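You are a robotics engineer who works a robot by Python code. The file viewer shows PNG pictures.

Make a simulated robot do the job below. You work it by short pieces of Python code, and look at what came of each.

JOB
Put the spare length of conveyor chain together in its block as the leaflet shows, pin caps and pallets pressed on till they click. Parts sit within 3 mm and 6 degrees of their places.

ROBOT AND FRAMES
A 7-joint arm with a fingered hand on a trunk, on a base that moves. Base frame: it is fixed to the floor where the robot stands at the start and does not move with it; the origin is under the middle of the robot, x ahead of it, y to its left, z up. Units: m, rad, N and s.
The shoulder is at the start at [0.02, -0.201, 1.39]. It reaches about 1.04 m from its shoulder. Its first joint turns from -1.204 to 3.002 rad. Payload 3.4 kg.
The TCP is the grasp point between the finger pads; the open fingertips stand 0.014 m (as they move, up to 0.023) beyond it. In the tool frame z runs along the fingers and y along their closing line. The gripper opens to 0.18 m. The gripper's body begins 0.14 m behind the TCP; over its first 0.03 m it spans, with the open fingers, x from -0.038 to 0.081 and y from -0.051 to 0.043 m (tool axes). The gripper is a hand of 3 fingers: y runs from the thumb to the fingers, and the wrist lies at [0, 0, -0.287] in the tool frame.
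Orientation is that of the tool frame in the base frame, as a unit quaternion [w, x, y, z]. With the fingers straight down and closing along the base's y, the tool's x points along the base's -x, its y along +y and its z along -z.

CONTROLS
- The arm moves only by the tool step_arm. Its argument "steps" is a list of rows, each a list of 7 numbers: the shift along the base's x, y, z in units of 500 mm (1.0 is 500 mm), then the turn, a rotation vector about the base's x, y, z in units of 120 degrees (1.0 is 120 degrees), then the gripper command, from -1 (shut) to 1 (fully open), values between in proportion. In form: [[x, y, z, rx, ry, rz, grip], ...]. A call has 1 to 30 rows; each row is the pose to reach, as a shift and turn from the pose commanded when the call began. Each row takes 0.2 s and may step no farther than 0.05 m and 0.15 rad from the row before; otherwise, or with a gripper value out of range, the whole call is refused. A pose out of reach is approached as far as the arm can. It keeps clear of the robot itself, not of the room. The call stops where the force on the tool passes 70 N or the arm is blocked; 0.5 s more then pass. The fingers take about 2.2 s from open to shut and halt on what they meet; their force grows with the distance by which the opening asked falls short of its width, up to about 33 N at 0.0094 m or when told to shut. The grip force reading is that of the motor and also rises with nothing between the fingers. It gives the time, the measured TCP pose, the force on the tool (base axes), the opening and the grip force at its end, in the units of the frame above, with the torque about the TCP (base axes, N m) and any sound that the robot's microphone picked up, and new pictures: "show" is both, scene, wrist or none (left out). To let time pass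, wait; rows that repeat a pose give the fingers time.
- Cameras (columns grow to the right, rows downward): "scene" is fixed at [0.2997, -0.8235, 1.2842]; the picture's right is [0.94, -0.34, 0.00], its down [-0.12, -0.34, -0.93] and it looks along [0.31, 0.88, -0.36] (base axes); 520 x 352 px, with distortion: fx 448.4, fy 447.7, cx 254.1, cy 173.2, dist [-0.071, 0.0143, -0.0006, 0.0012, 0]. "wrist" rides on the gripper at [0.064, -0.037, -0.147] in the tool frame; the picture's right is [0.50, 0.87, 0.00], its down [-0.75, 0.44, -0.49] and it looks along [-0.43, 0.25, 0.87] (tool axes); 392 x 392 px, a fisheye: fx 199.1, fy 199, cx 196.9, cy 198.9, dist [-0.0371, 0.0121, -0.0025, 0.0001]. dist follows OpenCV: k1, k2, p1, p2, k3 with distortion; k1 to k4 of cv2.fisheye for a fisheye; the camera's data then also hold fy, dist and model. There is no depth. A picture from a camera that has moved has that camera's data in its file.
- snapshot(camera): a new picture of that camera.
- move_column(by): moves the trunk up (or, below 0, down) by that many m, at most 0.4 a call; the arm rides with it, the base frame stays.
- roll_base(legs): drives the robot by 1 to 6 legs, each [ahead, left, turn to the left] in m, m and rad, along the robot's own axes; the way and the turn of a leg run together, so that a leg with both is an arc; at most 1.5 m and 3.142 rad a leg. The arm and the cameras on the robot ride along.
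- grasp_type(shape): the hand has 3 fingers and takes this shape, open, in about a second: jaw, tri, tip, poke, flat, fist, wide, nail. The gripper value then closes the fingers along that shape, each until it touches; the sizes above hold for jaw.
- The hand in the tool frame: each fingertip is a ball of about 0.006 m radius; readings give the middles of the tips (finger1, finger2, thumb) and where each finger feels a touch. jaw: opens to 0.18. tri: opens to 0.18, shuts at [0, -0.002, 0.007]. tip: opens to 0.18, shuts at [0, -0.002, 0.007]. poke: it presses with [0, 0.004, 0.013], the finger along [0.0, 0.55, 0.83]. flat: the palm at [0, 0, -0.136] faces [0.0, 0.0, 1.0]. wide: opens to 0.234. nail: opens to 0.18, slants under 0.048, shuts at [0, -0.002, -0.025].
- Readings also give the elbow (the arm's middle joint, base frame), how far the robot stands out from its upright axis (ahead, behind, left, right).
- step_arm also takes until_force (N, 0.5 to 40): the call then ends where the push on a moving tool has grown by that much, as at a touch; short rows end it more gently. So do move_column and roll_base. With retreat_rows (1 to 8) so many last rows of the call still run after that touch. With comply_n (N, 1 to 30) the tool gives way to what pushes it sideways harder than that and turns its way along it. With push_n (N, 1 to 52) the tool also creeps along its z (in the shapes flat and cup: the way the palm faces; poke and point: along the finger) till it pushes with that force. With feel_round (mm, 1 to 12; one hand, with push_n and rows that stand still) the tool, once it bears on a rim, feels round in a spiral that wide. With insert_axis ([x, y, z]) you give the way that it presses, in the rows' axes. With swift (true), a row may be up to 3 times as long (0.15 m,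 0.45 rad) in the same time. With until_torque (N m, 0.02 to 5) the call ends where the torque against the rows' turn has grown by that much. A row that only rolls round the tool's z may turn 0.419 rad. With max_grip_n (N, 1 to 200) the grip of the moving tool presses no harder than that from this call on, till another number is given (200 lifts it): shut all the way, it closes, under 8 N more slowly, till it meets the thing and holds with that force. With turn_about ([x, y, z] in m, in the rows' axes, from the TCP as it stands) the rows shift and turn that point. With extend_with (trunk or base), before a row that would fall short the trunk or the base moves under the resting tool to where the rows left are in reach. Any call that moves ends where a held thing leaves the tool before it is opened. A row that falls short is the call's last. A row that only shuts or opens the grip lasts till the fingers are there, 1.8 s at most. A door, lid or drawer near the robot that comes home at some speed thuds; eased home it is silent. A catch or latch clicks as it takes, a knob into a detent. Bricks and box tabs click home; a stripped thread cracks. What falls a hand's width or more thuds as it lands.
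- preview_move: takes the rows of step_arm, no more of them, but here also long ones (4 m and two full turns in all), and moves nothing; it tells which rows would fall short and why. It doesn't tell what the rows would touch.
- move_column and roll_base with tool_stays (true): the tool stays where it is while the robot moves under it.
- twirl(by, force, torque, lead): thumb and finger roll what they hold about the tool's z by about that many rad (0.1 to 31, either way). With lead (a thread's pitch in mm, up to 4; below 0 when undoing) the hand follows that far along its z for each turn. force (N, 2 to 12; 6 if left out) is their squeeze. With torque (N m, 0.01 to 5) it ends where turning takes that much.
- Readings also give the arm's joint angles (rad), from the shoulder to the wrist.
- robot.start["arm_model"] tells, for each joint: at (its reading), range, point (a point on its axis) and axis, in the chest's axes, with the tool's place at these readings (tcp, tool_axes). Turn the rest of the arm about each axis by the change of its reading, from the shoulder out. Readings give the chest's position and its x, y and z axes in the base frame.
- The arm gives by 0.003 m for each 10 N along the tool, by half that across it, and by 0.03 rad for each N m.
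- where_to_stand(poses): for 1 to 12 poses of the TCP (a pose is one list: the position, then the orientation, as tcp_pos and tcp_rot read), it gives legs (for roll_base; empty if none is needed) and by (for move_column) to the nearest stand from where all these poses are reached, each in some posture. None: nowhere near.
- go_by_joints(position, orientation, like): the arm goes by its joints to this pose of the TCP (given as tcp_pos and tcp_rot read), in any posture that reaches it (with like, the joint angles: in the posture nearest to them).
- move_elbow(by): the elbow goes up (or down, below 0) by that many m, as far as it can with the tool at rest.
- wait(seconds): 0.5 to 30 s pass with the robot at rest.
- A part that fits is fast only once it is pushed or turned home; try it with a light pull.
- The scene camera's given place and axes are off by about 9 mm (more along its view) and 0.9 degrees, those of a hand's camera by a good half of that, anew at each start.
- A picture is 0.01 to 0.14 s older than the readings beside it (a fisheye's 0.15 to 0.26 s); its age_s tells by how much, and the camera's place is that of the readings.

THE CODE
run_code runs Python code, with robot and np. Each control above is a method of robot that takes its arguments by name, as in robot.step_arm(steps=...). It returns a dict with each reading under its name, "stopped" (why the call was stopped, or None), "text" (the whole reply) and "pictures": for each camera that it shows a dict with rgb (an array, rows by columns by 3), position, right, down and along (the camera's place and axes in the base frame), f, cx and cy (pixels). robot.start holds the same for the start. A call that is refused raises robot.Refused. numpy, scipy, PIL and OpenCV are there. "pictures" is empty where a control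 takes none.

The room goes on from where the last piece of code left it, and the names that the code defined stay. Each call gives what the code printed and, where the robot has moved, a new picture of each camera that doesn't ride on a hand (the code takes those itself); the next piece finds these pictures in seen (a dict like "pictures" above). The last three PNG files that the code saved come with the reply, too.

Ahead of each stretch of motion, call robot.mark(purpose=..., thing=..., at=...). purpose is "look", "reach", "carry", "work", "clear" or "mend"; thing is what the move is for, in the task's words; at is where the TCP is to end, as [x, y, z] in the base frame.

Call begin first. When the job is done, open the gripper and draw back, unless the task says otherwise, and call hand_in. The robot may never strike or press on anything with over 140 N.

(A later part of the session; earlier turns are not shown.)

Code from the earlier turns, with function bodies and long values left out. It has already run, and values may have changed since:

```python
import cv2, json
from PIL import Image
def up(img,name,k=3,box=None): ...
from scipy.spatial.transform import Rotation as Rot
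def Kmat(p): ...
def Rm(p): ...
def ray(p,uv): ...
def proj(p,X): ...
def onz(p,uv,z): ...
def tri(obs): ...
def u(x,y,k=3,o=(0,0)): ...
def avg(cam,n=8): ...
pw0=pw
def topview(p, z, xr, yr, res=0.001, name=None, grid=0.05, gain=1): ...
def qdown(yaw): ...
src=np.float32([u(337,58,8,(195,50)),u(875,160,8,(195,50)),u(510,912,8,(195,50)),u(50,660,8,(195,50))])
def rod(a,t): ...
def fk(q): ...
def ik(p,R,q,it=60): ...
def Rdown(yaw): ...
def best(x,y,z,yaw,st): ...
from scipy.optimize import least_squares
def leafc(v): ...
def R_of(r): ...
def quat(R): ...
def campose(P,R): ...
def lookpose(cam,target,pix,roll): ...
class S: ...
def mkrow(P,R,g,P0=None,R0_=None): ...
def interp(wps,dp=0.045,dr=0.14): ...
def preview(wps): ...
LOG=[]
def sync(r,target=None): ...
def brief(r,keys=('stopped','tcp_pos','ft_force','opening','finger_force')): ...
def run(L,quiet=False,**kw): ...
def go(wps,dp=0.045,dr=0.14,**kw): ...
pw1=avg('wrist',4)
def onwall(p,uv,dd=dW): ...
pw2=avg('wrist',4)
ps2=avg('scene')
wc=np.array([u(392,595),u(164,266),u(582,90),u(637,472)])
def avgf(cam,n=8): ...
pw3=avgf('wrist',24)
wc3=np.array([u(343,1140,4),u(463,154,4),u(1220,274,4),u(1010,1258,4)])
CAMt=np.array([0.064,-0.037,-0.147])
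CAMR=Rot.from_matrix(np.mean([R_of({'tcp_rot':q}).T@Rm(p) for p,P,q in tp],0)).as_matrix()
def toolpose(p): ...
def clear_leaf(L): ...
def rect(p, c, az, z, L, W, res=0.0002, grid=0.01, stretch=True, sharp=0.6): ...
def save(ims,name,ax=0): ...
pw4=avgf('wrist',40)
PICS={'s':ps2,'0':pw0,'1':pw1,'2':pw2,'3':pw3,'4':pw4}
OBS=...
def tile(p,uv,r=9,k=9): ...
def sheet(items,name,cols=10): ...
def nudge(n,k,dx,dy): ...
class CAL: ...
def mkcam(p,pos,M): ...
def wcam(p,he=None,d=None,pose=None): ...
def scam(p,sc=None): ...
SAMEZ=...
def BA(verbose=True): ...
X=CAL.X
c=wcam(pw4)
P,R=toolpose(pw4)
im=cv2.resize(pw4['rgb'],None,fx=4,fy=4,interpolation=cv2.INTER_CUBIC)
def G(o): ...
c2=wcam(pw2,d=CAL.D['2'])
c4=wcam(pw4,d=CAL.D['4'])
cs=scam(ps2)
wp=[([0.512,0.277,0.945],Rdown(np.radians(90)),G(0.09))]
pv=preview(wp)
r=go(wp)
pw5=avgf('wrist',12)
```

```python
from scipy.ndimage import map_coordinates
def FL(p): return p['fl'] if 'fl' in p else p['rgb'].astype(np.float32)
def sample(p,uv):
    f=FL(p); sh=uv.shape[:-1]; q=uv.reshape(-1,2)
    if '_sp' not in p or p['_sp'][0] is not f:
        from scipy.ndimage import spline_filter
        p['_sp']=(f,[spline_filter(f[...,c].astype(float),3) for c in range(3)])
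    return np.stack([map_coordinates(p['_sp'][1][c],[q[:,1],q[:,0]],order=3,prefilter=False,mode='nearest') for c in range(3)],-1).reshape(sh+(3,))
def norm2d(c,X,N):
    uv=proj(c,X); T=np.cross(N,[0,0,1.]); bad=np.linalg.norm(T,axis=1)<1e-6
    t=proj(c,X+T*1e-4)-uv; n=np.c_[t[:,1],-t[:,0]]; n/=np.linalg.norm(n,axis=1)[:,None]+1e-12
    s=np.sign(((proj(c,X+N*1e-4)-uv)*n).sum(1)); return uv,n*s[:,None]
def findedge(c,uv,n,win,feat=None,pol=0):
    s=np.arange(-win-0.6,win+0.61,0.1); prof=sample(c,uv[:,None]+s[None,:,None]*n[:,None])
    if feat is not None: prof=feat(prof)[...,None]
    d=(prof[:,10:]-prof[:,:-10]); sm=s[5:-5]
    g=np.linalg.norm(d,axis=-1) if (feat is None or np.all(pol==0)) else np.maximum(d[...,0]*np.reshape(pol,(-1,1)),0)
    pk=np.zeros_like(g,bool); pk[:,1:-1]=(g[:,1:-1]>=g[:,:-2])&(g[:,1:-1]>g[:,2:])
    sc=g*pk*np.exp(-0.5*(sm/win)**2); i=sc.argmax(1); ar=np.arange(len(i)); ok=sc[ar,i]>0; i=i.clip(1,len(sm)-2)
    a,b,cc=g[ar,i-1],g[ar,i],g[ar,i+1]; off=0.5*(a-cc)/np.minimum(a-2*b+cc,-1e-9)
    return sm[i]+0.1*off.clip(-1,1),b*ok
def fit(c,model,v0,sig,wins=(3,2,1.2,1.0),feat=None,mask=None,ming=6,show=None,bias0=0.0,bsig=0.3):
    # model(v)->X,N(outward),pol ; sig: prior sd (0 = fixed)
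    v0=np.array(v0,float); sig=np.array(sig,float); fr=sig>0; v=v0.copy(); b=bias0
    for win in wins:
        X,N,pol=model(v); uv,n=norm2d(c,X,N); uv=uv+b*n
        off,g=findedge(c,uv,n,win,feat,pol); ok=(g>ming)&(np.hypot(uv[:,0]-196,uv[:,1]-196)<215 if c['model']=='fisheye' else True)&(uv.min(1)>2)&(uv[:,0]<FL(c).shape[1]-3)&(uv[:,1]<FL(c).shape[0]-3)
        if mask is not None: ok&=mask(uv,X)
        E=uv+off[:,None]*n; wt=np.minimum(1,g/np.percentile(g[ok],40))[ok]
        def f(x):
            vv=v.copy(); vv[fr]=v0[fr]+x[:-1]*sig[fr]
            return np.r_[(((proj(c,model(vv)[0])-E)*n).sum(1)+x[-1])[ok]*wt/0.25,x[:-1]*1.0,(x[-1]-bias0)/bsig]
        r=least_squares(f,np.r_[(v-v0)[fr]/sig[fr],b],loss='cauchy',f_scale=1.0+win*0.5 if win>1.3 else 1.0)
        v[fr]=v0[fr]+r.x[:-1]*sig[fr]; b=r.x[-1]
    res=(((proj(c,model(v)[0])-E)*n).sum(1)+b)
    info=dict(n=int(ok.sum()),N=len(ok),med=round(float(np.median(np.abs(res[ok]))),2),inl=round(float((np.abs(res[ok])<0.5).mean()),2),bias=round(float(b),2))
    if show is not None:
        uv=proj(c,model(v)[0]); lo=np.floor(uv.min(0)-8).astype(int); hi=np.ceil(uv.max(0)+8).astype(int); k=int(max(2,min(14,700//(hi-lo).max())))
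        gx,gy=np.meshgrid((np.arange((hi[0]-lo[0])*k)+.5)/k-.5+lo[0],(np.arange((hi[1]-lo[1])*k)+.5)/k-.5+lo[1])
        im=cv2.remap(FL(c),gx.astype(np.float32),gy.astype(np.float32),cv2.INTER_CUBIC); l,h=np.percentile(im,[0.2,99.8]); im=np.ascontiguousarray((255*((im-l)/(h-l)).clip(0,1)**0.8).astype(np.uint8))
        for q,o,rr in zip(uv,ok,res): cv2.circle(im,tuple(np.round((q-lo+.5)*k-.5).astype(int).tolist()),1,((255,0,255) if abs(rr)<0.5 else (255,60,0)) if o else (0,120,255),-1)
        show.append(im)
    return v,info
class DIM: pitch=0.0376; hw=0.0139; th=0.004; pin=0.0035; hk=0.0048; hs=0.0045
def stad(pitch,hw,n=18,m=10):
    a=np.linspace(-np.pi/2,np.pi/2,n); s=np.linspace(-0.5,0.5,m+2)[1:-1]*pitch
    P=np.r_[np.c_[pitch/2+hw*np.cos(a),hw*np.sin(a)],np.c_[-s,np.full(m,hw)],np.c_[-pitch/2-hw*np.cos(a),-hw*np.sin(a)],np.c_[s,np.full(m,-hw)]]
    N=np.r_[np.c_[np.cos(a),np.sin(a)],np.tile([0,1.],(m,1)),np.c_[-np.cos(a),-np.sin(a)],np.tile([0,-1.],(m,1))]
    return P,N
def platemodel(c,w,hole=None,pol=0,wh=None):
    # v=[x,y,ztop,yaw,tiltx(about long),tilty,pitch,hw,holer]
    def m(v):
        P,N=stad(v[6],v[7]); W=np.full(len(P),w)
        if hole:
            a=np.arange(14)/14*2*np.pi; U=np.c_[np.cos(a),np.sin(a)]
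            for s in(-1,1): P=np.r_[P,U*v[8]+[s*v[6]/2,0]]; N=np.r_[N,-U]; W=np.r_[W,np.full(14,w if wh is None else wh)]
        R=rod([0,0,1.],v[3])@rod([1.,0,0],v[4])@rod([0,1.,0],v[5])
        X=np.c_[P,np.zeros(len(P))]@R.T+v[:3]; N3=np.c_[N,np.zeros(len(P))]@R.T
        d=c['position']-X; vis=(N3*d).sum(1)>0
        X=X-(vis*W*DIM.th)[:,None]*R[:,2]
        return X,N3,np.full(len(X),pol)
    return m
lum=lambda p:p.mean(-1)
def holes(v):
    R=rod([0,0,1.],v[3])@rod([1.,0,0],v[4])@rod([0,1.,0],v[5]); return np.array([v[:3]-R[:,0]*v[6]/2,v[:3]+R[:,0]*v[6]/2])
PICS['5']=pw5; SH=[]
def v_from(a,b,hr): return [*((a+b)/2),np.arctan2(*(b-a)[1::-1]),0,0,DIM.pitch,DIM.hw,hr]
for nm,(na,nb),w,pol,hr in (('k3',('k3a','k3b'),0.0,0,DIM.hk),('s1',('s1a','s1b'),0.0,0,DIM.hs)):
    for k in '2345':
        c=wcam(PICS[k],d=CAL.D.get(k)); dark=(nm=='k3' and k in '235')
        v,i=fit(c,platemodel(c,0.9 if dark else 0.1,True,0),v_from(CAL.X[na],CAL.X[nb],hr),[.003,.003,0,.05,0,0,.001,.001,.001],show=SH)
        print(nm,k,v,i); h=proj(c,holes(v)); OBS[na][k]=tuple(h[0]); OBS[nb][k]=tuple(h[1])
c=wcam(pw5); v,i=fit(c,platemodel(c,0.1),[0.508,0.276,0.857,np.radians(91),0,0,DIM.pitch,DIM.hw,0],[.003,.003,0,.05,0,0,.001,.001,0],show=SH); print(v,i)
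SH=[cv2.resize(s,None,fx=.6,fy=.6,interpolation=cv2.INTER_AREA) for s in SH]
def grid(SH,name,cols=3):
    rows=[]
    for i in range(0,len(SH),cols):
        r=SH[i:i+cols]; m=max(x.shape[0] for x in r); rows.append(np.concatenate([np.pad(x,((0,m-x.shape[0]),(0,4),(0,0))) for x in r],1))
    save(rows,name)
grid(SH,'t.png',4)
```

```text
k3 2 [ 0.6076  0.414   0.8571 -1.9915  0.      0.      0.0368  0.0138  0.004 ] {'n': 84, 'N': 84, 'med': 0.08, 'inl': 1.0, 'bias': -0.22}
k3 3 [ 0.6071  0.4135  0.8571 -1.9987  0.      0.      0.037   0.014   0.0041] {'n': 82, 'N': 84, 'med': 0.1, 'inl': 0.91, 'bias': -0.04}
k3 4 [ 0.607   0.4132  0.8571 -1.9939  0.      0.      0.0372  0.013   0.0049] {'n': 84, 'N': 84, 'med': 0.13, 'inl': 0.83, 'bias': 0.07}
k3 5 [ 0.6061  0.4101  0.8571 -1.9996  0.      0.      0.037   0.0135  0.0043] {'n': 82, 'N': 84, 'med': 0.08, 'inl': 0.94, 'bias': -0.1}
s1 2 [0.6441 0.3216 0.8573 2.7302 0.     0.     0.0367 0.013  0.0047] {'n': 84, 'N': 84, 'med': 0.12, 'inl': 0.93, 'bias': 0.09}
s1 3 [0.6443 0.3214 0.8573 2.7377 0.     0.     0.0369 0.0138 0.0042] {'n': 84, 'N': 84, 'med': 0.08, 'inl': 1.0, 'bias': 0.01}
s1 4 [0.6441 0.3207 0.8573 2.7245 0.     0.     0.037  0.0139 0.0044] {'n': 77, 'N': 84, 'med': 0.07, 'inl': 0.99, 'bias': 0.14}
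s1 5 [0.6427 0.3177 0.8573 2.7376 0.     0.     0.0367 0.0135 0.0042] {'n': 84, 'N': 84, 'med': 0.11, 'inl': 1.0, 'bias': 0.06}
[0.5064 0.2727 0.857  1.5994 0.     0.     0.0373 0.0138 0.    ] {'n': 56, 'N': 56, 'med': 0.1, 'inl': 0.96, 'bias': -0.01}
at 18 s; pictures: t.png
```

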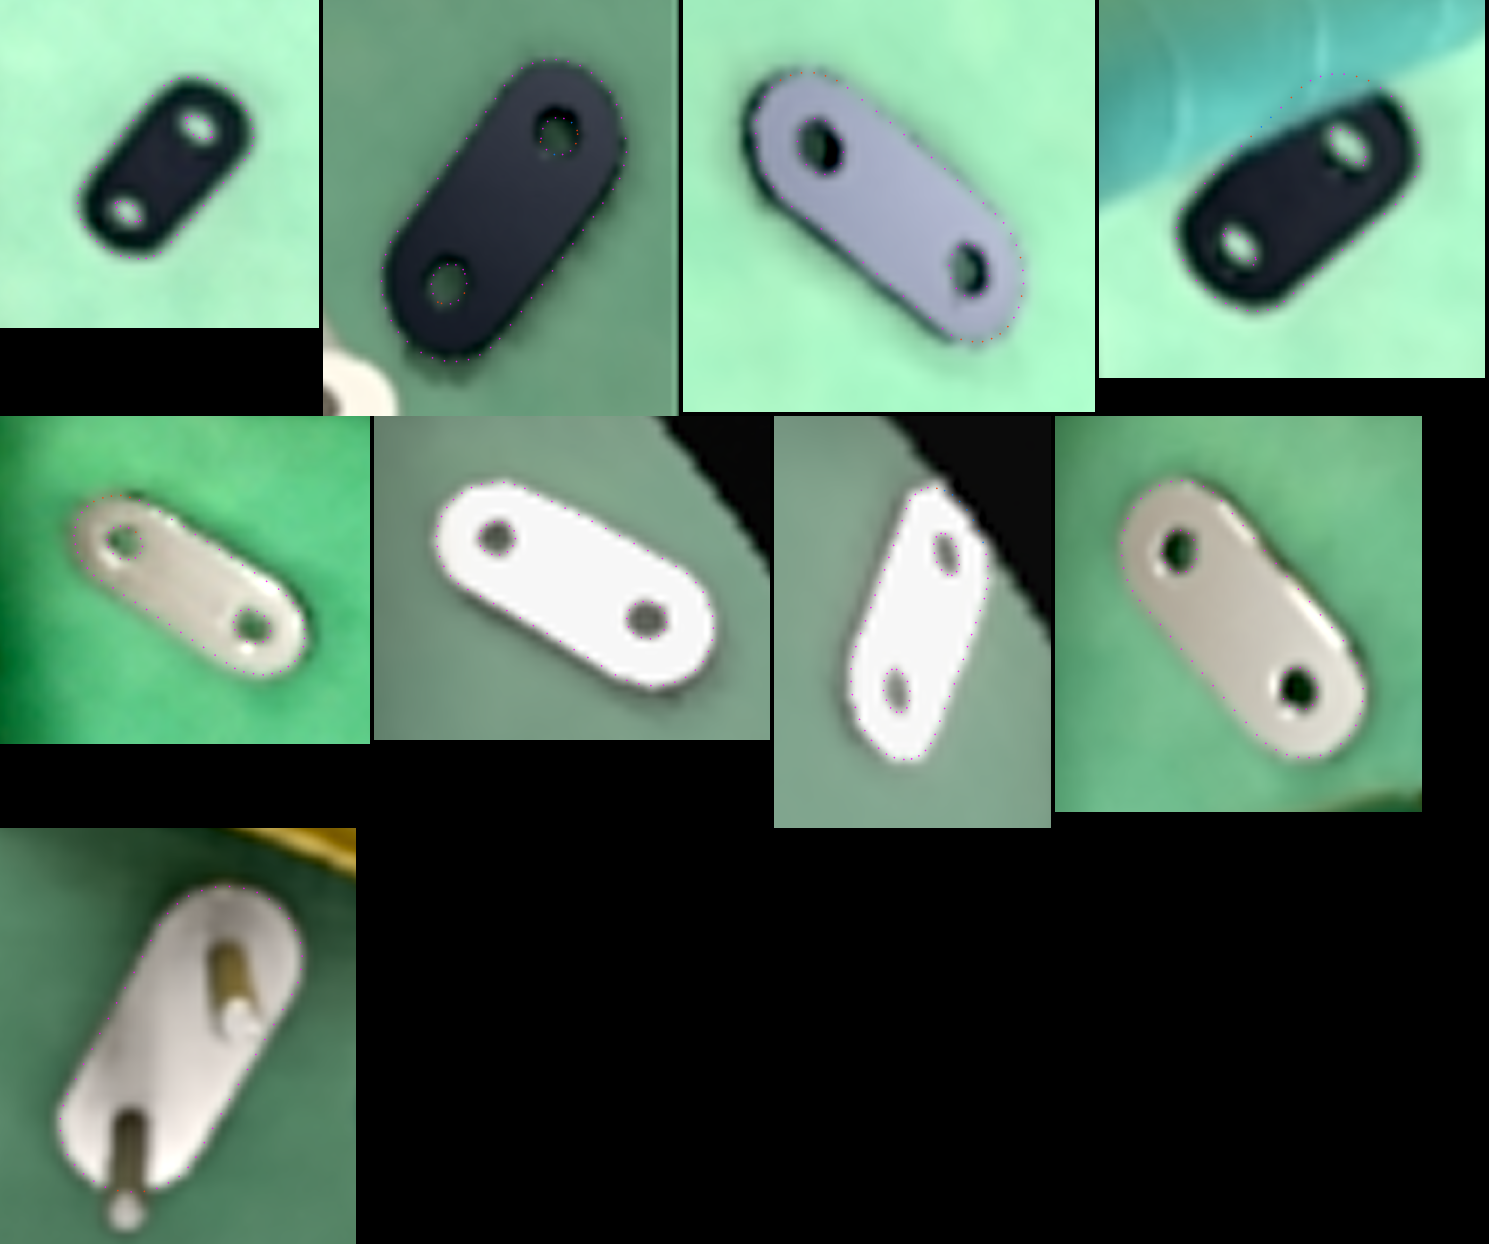

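```python
OBS['LBR']['5']=u(215,435,4); OBS['red2']['5']=u(1238,74,4)
OBS['B2']['5']=u(385,983,4); 
c=wcam(pw5); v,i=fit(c,platemodel(c,0.1),[0.5064,0.2727,0.857,1.6,0,0,DIM.pitch,DIM.hw,0],[.003,.003,0,.05,0,0,.001,.001,0]); h5=proj(c,holes(v))
c=wcam(pw2,d=CAL.D['2']); v,i=fit(c,platemodel(c,0.1),[0.508,0.2757,0.857,1.6,0,0,DIM.pitch,DIM.hw,0],[.003,.003,0,.05,0,0,.001,.001,0]); h2=proj(c,holes(v)); print(v,i)
OBS['Aa']={'5':tuple(h5[0]),'2':tuple(h2[0])}; OBS['Ab']={'5':tuple(h5[1]),'2':tuple(h2[1])}; SAMEZ[1]+=['Aa','Ab']
OBS['B3'].pop('2')
BA(False); X=CAL.X
for n in ('B1','B2','B3','B4','k3a','k3b','s1a','s1b','Aa','Ab','TC','wh1','k1','red2'): print(n,X[n])
print(toolpose(pw5)[0],S.P,S.last['tcp_pos'],Rot.from_matrix(toolpose(pw5)[1]@S.R.T).as_rotvec())
print([np.linalg.norm(X[a]-X[b]) for a,b in(('k3a','k3b'),('s1a','s1b'),('Aa','Ab'))])
```

```text
[0.5076 0.2754 0.857  1.6042 0.     0.     0.0367 0.0138 0.    ] {'n': 54, 'N': 56, 'med': 0.1, 'inl': 0.98, 'bias': 0.01}
he [-0.2197  4.5223  1.851  -1.5629 -6.8874  1.2741] 
 sd [0.9359 0.8842 0.9026 1.5133 1.5114 1.546 ] 
sc [-10.4778 -17.8774   7.8385  10.826    3.8336 -11.6   ] 
 sd [1.9736 2.4835 2.4631 1.3446 1.7452 1.6915]
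s rms 0.20  []
0 rms 0.16 [-0.4  0.4  0.  -0.3  0.4  0.3] []
1 rms 0.17 [ 1.2 -0.6 -0.   0.3 -1.1 -0.1] []
2 rms 0.35 [-0.9 -0.5 -0.5 -0.8  0.4 -0.5] [('B2', array([ 0.5, -1.4]))]
3 rms 0.10 [-0.1 -0.2  0.1  0.1  0.9 -0.6] []
4 rms 0.09 [ 0.2 -0.2 -0.6 -0.1 -0.   0.7] []
5 rms 0.44 [ 0.3  1.6  1.1  1.8 -0.3 -0.3] [('B2', array([-1.7,  0.7]))]
B1 [0.6362 0.5752 0.8679]
B2 [0.5899 0.502  0.8678]
B3 [0.3379 0.6592 0.8678]
B4 [0.3828 0.7329 0.868 ]
k3a [0.6142 0.4308 0.8581]
k3b [0.599  0.3971 0.8581]
s1a [0.6607 0.3142 0.858 ]
s1b [0.6268 0.3288 0.858 ]
Aa [0.5073 0.257  0.8581]
Ab [0.5061 0.2942 0.8581]
TC [0.2814 0.7417 0.8513]
wh1 [ 0.4197 -0.2287  0.8706]
k1 [ 0.6066 -0.1177  0.8591]
red2 [0.4859 0.03   0.8631]
[0.5117 0.2758 0.9488] [0.512 0.277 0.945] [0.5115, 0.2788, 0.9475] [-0.0009  0.0024 -0.0031]
[np.float64(0.03702727679413771), np.float64(0.03685517655237511), np.float64(0.03727876483500434)]
at 18 s; pictures: none, as the robot has not moved
```

```python
S.P=toolpose(pw5)[0]+CAL.D['5'][:3]; S.P[2]=0.9485
S.R=Rot.from_rotvec([0.0005,0.0018,-0.002]).as_matrix()@S.R
DIM.pitch=0.0370; DIM.hw=0.0138
cA=(X['Aa']+X['Ab'])/2; yA=np.arctan2(*(X['Ab']-X['Aa'])[1::-1]); RA=Rdown(yA); print(cA,np.degrees(yA))
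PA=cA+RA[:,1]*0.0075; 
robot.mark(purpose='reach',thing='first steel pin link',at=[PA[0],PA[1],0.866])
r=go([([PA[0],PA[1],0.91],RA,-0.13,0.02),([PA[0],PA[1],0.873],RA,-0.13,0.015)]); print(r['fingertips'])
pw6=avgf('wrist',8); up(pw6['rgb'],'w.png',7,(100,100,300,280)); print(toolpose(pw6)[0],S.P)
ps3=avgf('scene',6); up(ps3['rgb'],'l.png',10,(140,90,240,195))
```

```text
[0.5067 0.2756 0.8581] 91.74547763370748
{'stopped': None, 'tcp_pos': [0.4987, 0.2727, 0.8737], 'ft_force': [0.1, 0.5, 2.0], 'opening': 0.0779, 'finger_force': 0.1}
   touch : [[0.0492, 0.0259, -0.0005], None, None]
   joints allow a turn about the tool's z of : [1.222, -4.712]
[[0.0375, 0.0222, 0.0072], [-0.0404, 0.0232, 0.0072], [-0.0005, -0.0455, 0.0066]]
[0.4978 0.2735 0.8748] [0.4992 0.2754 0.873 ]
at 20 s; pictures: scene, w.png, l.png
```

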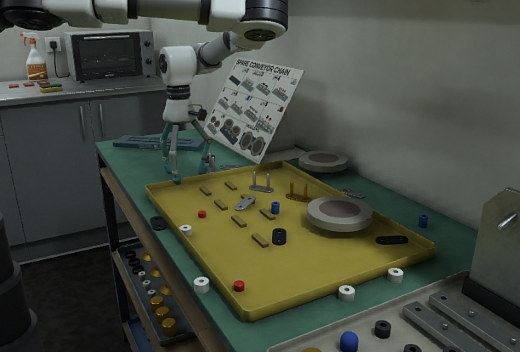

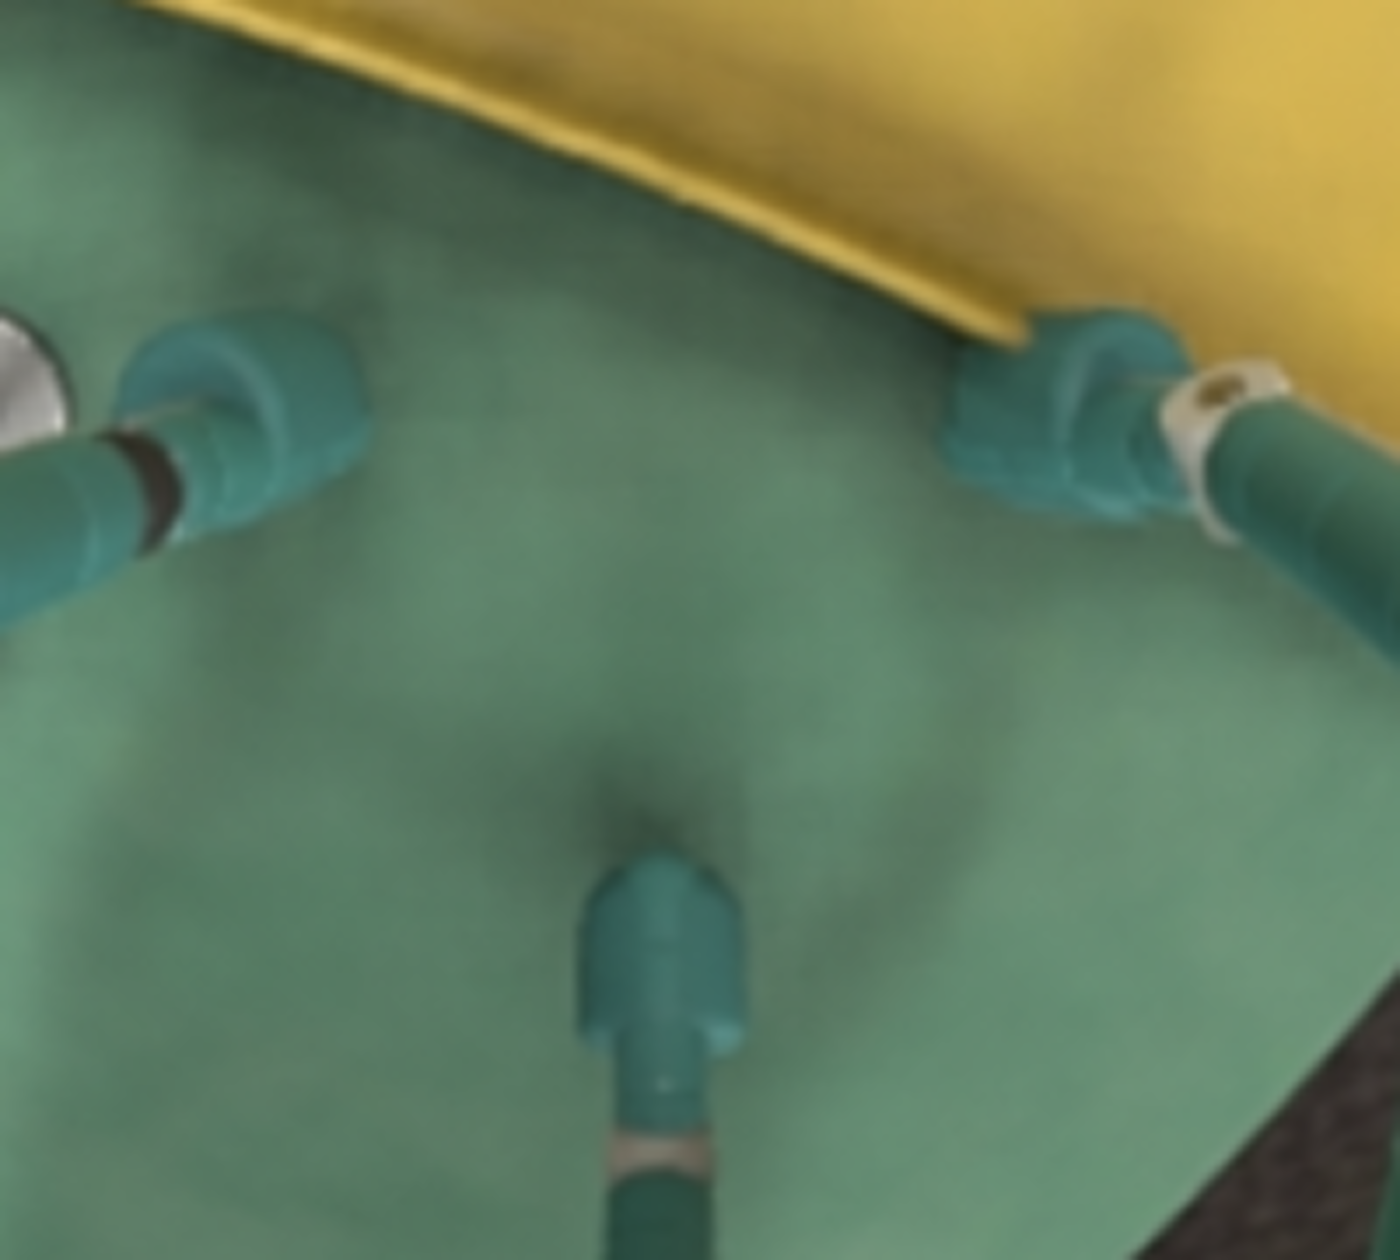

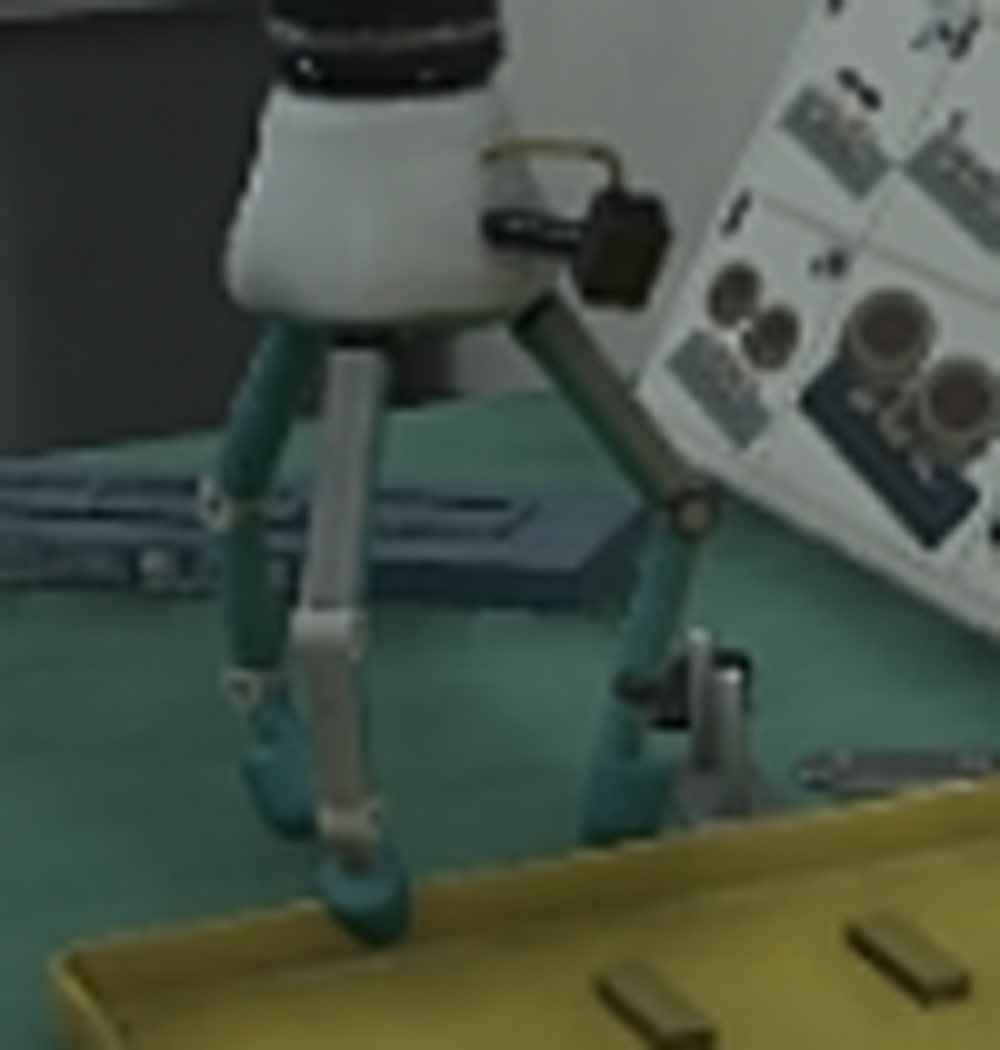

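```python
print(LOG[-2]); print('-----'); print(LOG[-1])
pw6=avgf('wrist',8); up(pw6['rgb'],'w.png',4)
d=np.abs(ps3['rgb'].astype(int)-ps2['rgb'].astype(int)).max(2); up(np.stack([(d*4).clip(0,255).astype(np.uint8)]*3,-1),'t.png',3)
print([mkrow(*l,np.array([0.512,0.277,0.9485]),S.R) for l in [([PA[0],PA[1],0.91],RA,-0.13)]])
```

```text
time: 17.6
tcp_pos: [0.5115, 0.2788, 0.9475]
tcp_rot: [-0.001, -0.706, 0.709, 0.001]
ft_force: [-0.3, 0.6, 0.3]
ft_torque: [0.02, -0.01, 0.02]
opening: 0.0712
finger_force: 0.1
shape: nail
fingertips: [[0.0335, 0.0201, 0.0048], [-0.0332, 0.02, 0.0053], [0.0, -0.0422, 0.0061]]
joint angles: [1.393, 1.449, -1.6, 2.005, -1.686, 1.388, 1.707]
elbow: [0.5842, -0.0621, 1.3075]
joints allow a turn about the tool's z of: [1.222, -4.538]
trunk travel left (down, up): [-0.426, 0.117]
robot x, y, heading: [0.02, 0.0889, 1.131]
stands out: [0.463, 0.277, 0.26, 0.658]
chest position: [0.0283, 0.0926, 1.3211]
chest axes: [[0.4205, 0.9072, -0.0101], [-0.9072, 0.4206, 0.006], [0.0097, 0.0066, 0.9999]]
-----
time: 19.8
tcp_pos: [0.4987, 0.2727, 0.8737]
tcp_rot: [0.0, 0.717, -0.697, -0.002]
ft_force: [0.1, 0.5, 2.0]
ft_torque: [-0.09, 0.04, -0.07]
opening: 0.0779
finger_force: 0.1
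shape: nail
fingertips: [[0.0375, 0.0222, 0.0072], [-0.0404, 0.0232, 0.0072], [-0.0005, -0.0455, 0.0066]]
touch: [[0.0492, 0.0259, -0.0005], -, -]
joint angles: [1.264, 1.396, -1.658, 1.976, -1.789, 1.229, 1.73]
elbow: [0.5878, -0.0443, 1.287]
joints allow a turn about the tool's z of: [1.222, -4.712]
trunk travel left (down, up): [-0.426, 0.117]
robot x, y, heading: [0.0201, 0.089, 1.131]
stands out: [0.461, 0.277, 0.26, 0.653]
chest position: [0.0277, 0.0928, 1.3215]
chest axes: [[0.4206, 0.9072, -0.0098], [-0.9072, 0.4206, 0.0055], [0.0091, 0.0066, 0.9999]]
[[np.float64(-0.02556426175694393), np.float64(-0.003267222657684865), np.float64(-0.07699999999999996), np.float64(0.0), np.float64(0.0), np.float64(0.0), -0.13]]
at 20 s; pictures: w.png, t.png
```

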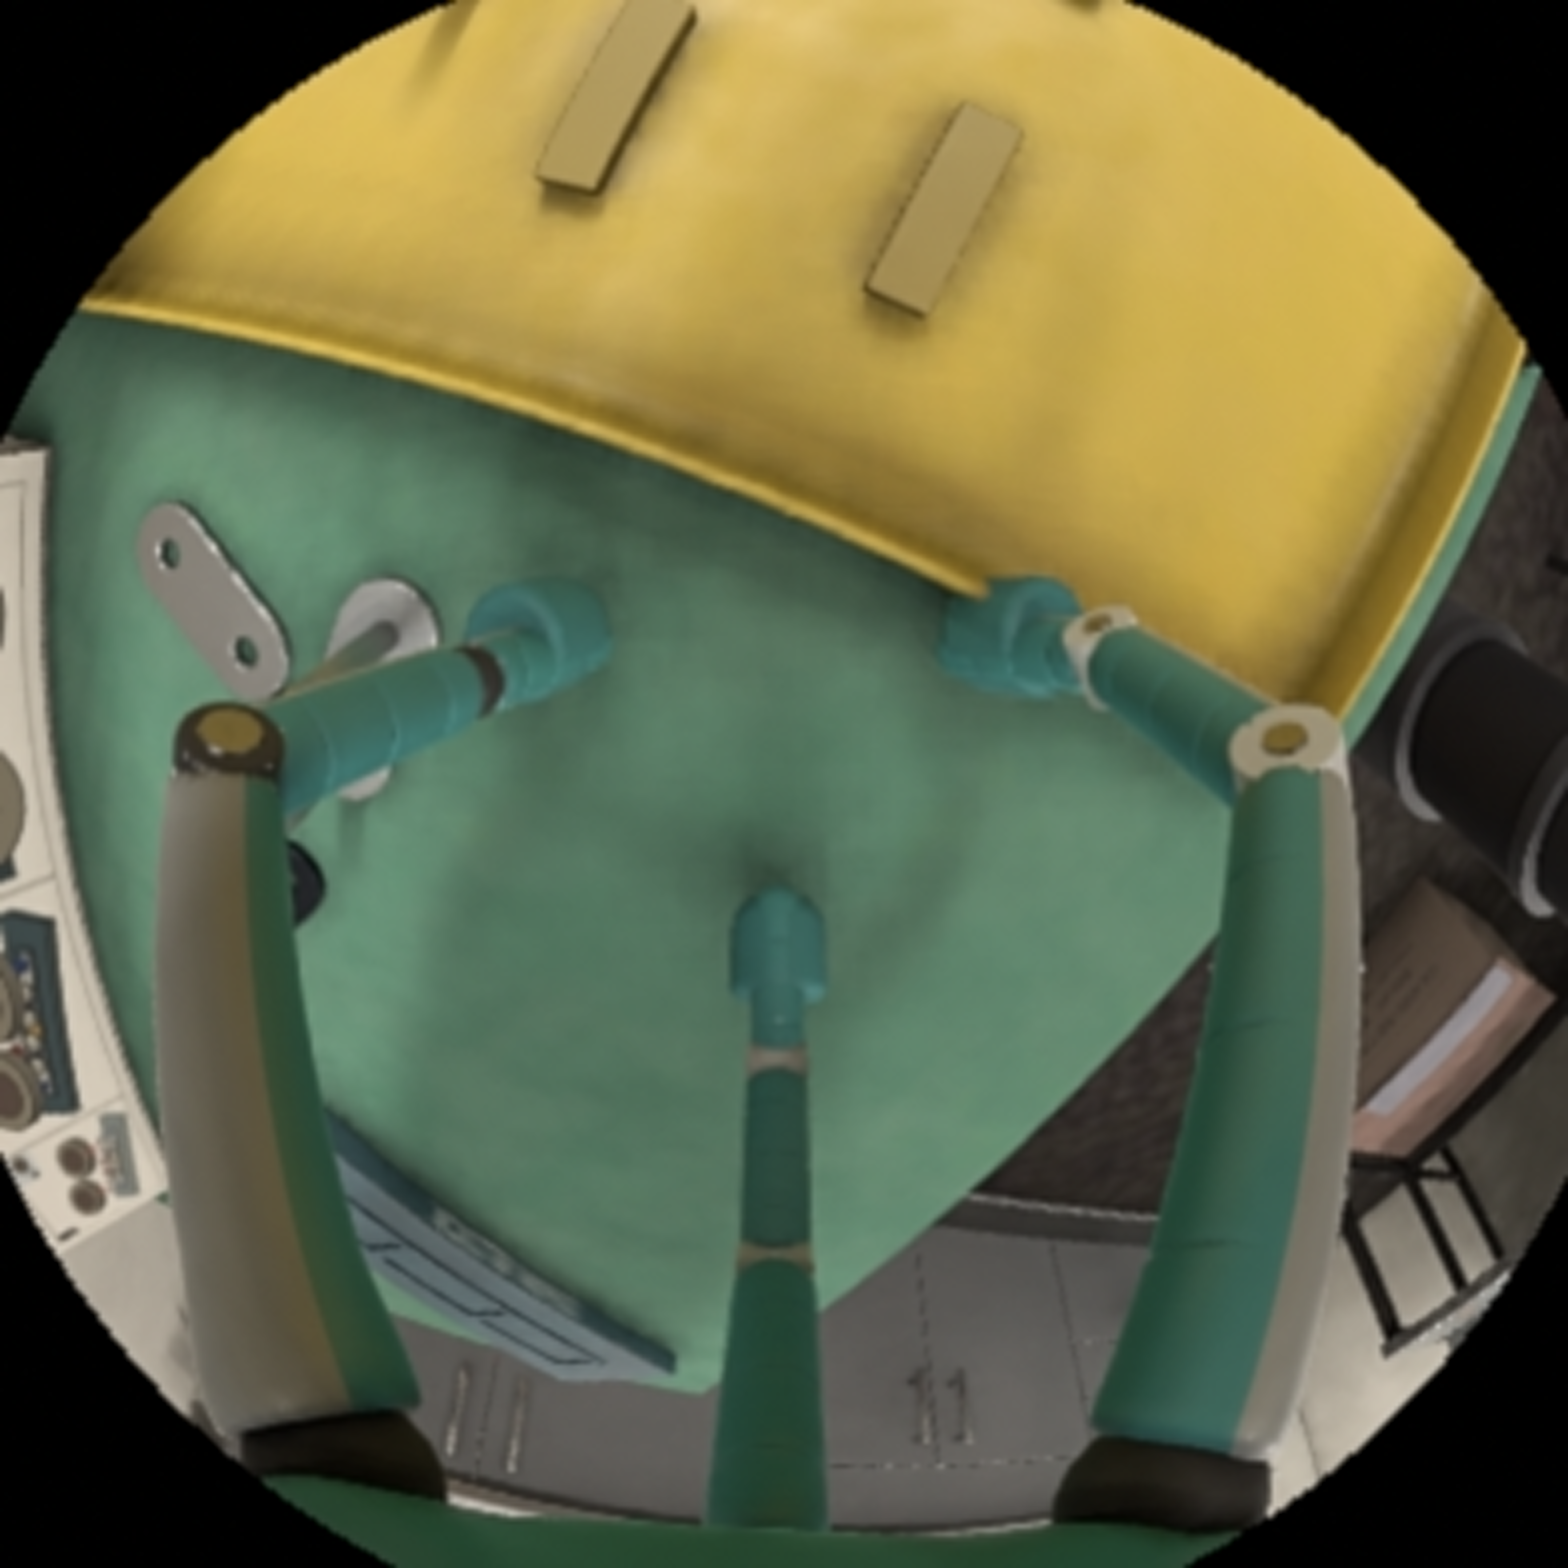

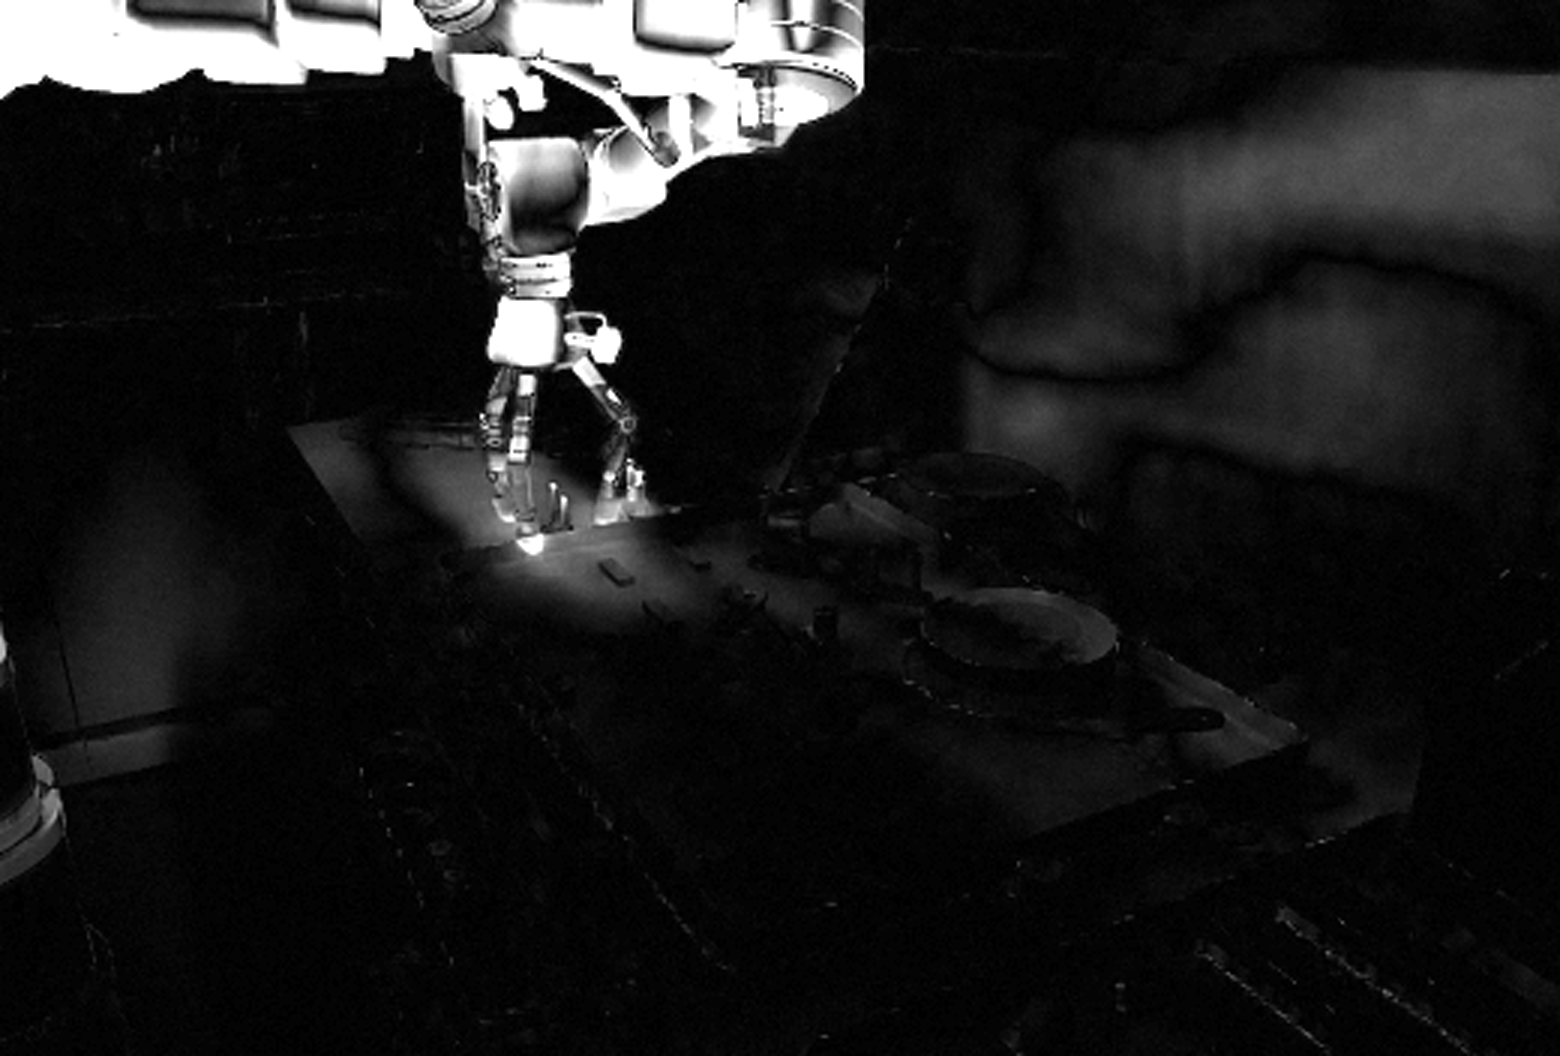

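```python
c6=wcam(pw6); cs3=scam(ps3)
t1=onz(cs3,u(697,633,10,(140,90)),0.901); t2=onz(cs3,u(733,674,10,(140,90)),0.901); print(t1,t2)
pa=onz(c6,u(385,632,4),0.858); print('near pin foot',pa, 'far end',onz(c6,u(355,800,4),0.858))
yl=np.radians(78); cl=pa+0.0185*np.array([np.cos(yl),np.sin(yl),0]); Rl=Rdown(yl); Pl=cl+Rl[:,1]*0.0075
robot.mark(purpose='mend',thing='first steel pin link, which slid aside',at=[Pl[0],Pl[1],0.925])
r=go([([S.P[0],S.P[1]+0.002,0.925],None,G(0.066),0.03),([Pl[0],Pl[1],0.928],Rl,G(0.056),0.04)]); print(r['fingertips'],r['time'])
pw7=avgf('wrist',8); up(pw7['rgb'],'w.png',4); print(toolpose(pw7)[0],S.P)
```

```text
[0.5841 0.3275 0.901 ] [0.5839 0.2888 0.901 ]
near pin foot [0.5871 0.3013 0.858 ] far end [0.5812 0.3508 0.858 ]
{'stopped': None, 'tcp_pos': [0.5827, 0.3188, 0.927], 'ft_force': [0.5, -0.6, 0.6], 'opening': 0.0592, 'finger_force': 6.5}
   joints allow a turn about the tool's z of : [1.222, -4.712]
[[0.022, 0.0128, -0.0126], [-0.0224, 0.0115, -0.0106], [-0.0005, -0.0288, -0.0106]] 21.4
[0.5818 0.3189 0.9294] [0.5836 0.3209 0.928 ]
at 21 s; pictures: scene, w.png
```

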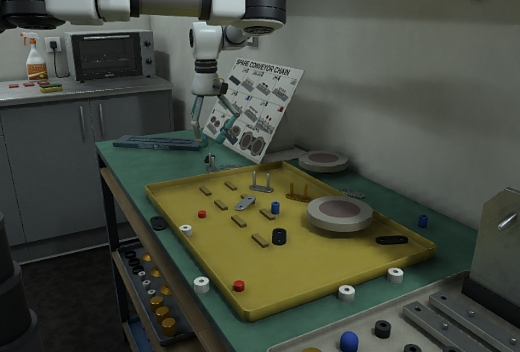

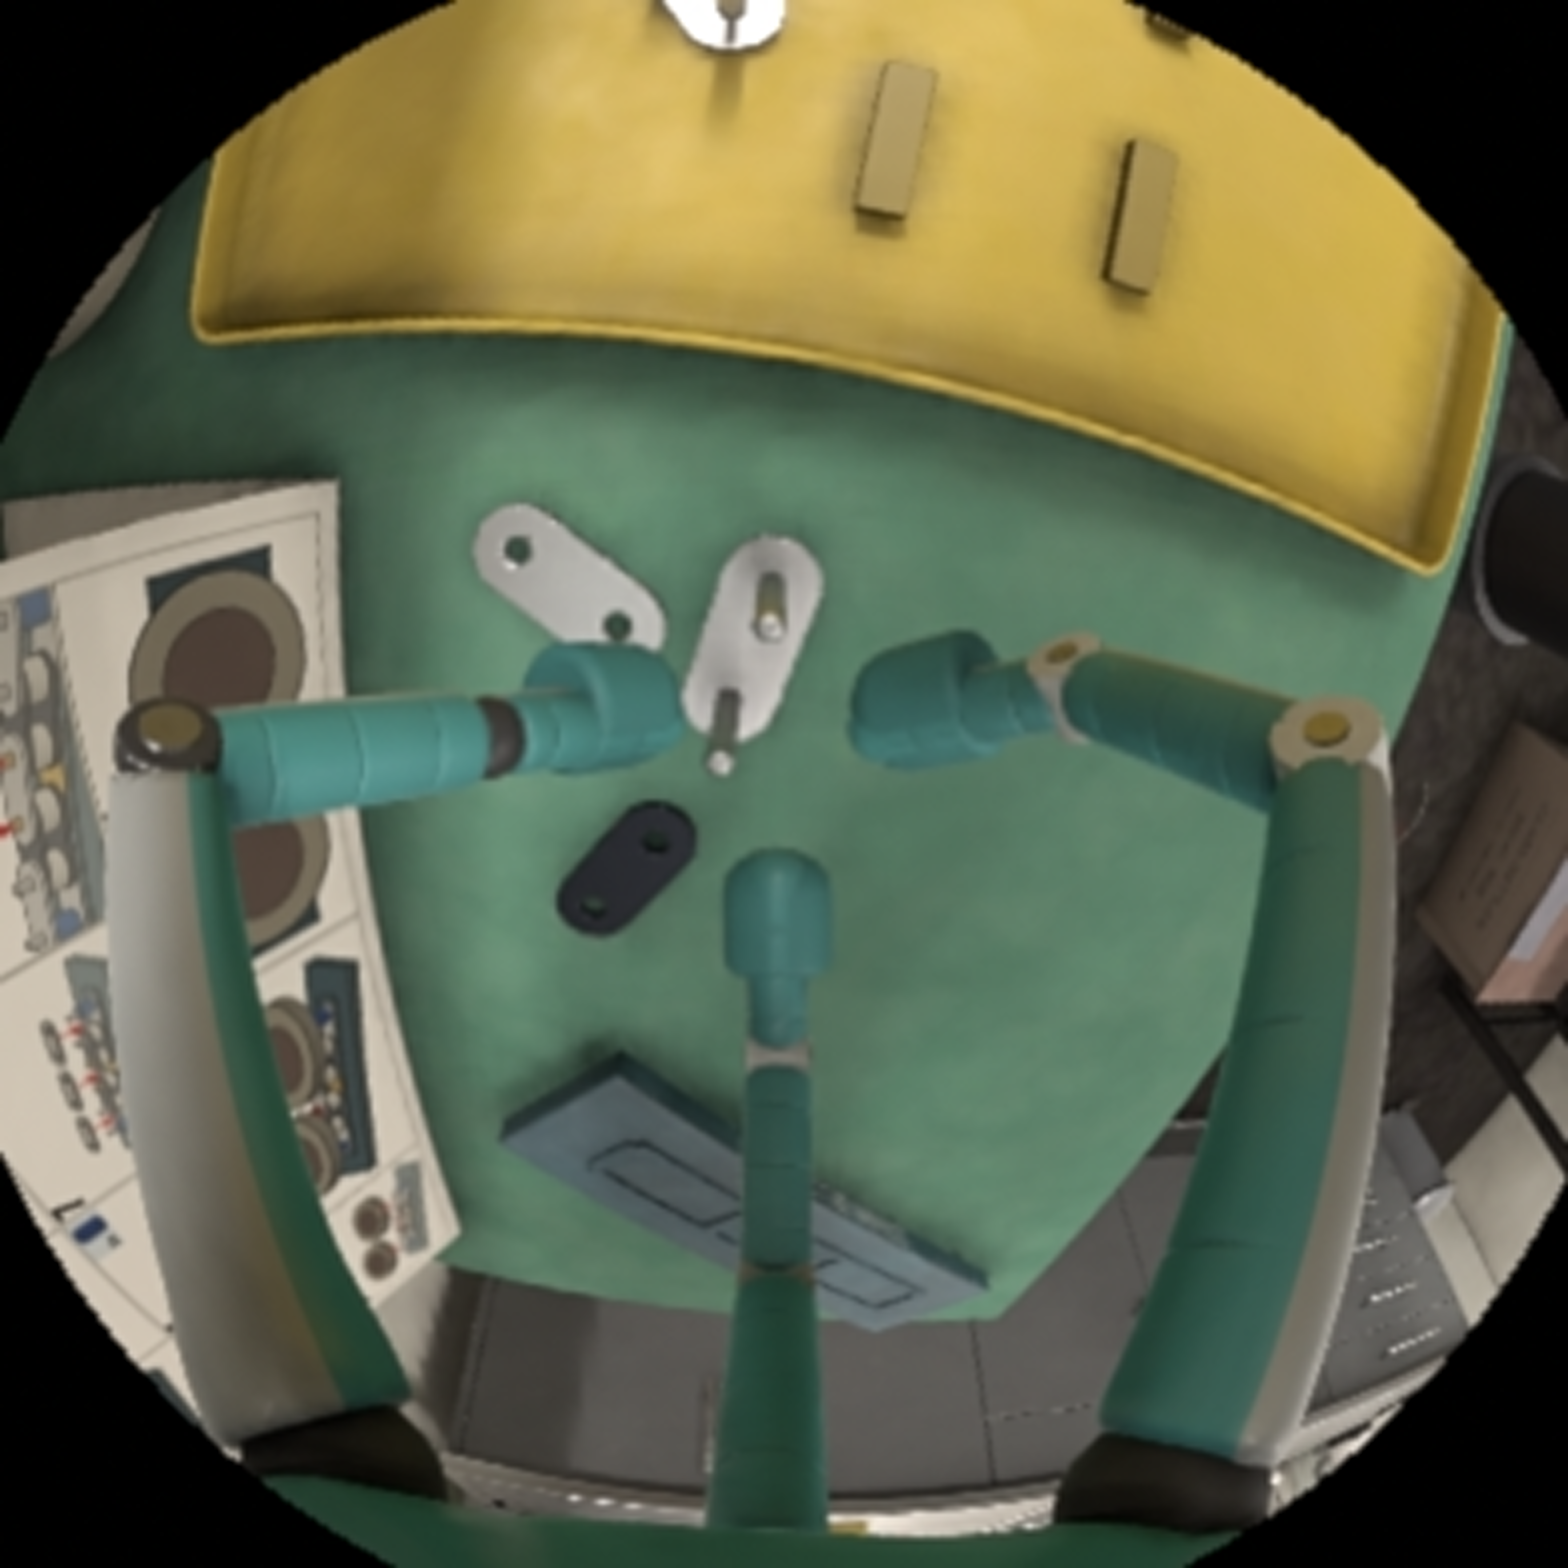

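```python
c=wcam(pw7); SH=[]
pa=onz(c,u(770,582,4),0.858); pb=onz(c,u(728,698,4),0.858)
v,i=fit(c,platemodel(c,0.1),v_from(pa,pb,0),[.003,.003,0,.05,0,0,.0003,.0003,0],show=SH); print(v,np.degrees(v[3]),i); vA=v
v,i=fit(c,platemodel(c,0.1,True),v_from(X['s1a'],X['s1b'],DIM.hs),[.003,.003,0,.05,0,0,.0003,.0003,.0005],show=SH); print(v,i,(X['s1a']+X['s1b'])/2)
v,i=fit(c,platemodel(c,0.9,True),v_from(X['k3a'],X['k3b'],DIM.hs),[.003,.003,0,.05,0,0,.0003,.0003,.0005],show=SH); print(v,i,(X['k3a']+X['k3b'])/2)
grid(SH,'t.png')
def drawtips(p,tips,name,box=(100,110,300,280),k=7,extra=[]):
    c=wcam(p); P,R=toolpose(p); im=cv2.resize(np.ascontiguousarray(p['rgb'][box[1]:box[3],box[0]:box[2]]),None,fx=k,fy=k,interpolation=cv2.INTER_CUBIC)
    for t in tips:
        Xw=P+R@np.array(t); uv=proj(c,Xw); cv2.circle(im,tuple(int(round((a-b+.5)*k-.5)) for a,b in zip(uv,box[:2])),int(0.006/np.linalg.norm(Xw-c['position'])*199*k),(255,0,0),1)
    for Xw in extra:
        uv=proj(c,Xw); cv2.drawMarker(im,tuple(int(round((a-b+.5)*k-.5)) for a,b in zip(uv,box[:2])),(255,0,255),cv2.MARKER_CROSS,9,1)
    Image.fromarray(im).save(name)
drawtips(pw7,S.last['fingertips'],'w.png')
ps4=avgf('scene',6); up(ps4['rgb'],'l.png',12,(165,75,260,180))
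```

```text
[0.5881 0.323  0.858  1.5227 0.     0.     0.0369 0.0138 0.    ] 87.24187489829993 {'n': 54, 'N': 56, 'med': 0.12, 'inl': 0.98, 'bias': 0.0}
[0.6435 0.3214 0.858  2.7301 0.     0.     0.0371 0.0137 0.0042] {'n': 75, 'N': 84, 'med': 0.08, 'inl': 0.97, 'bias': 0.0} [0.6437 0.3215 0.858 ]
[ 0.6065  0.4139  0.8581 -2.0022  0.      0.      0.0369  0.0137  0.004 ] {'n': 81, 'N': 84, 'med': 0.1, 'inl': 0.96, 'bias': 0.01} [0.6066 0.414  0.8581]
at 21 s; pictures: t.png, w.png, l.png
```

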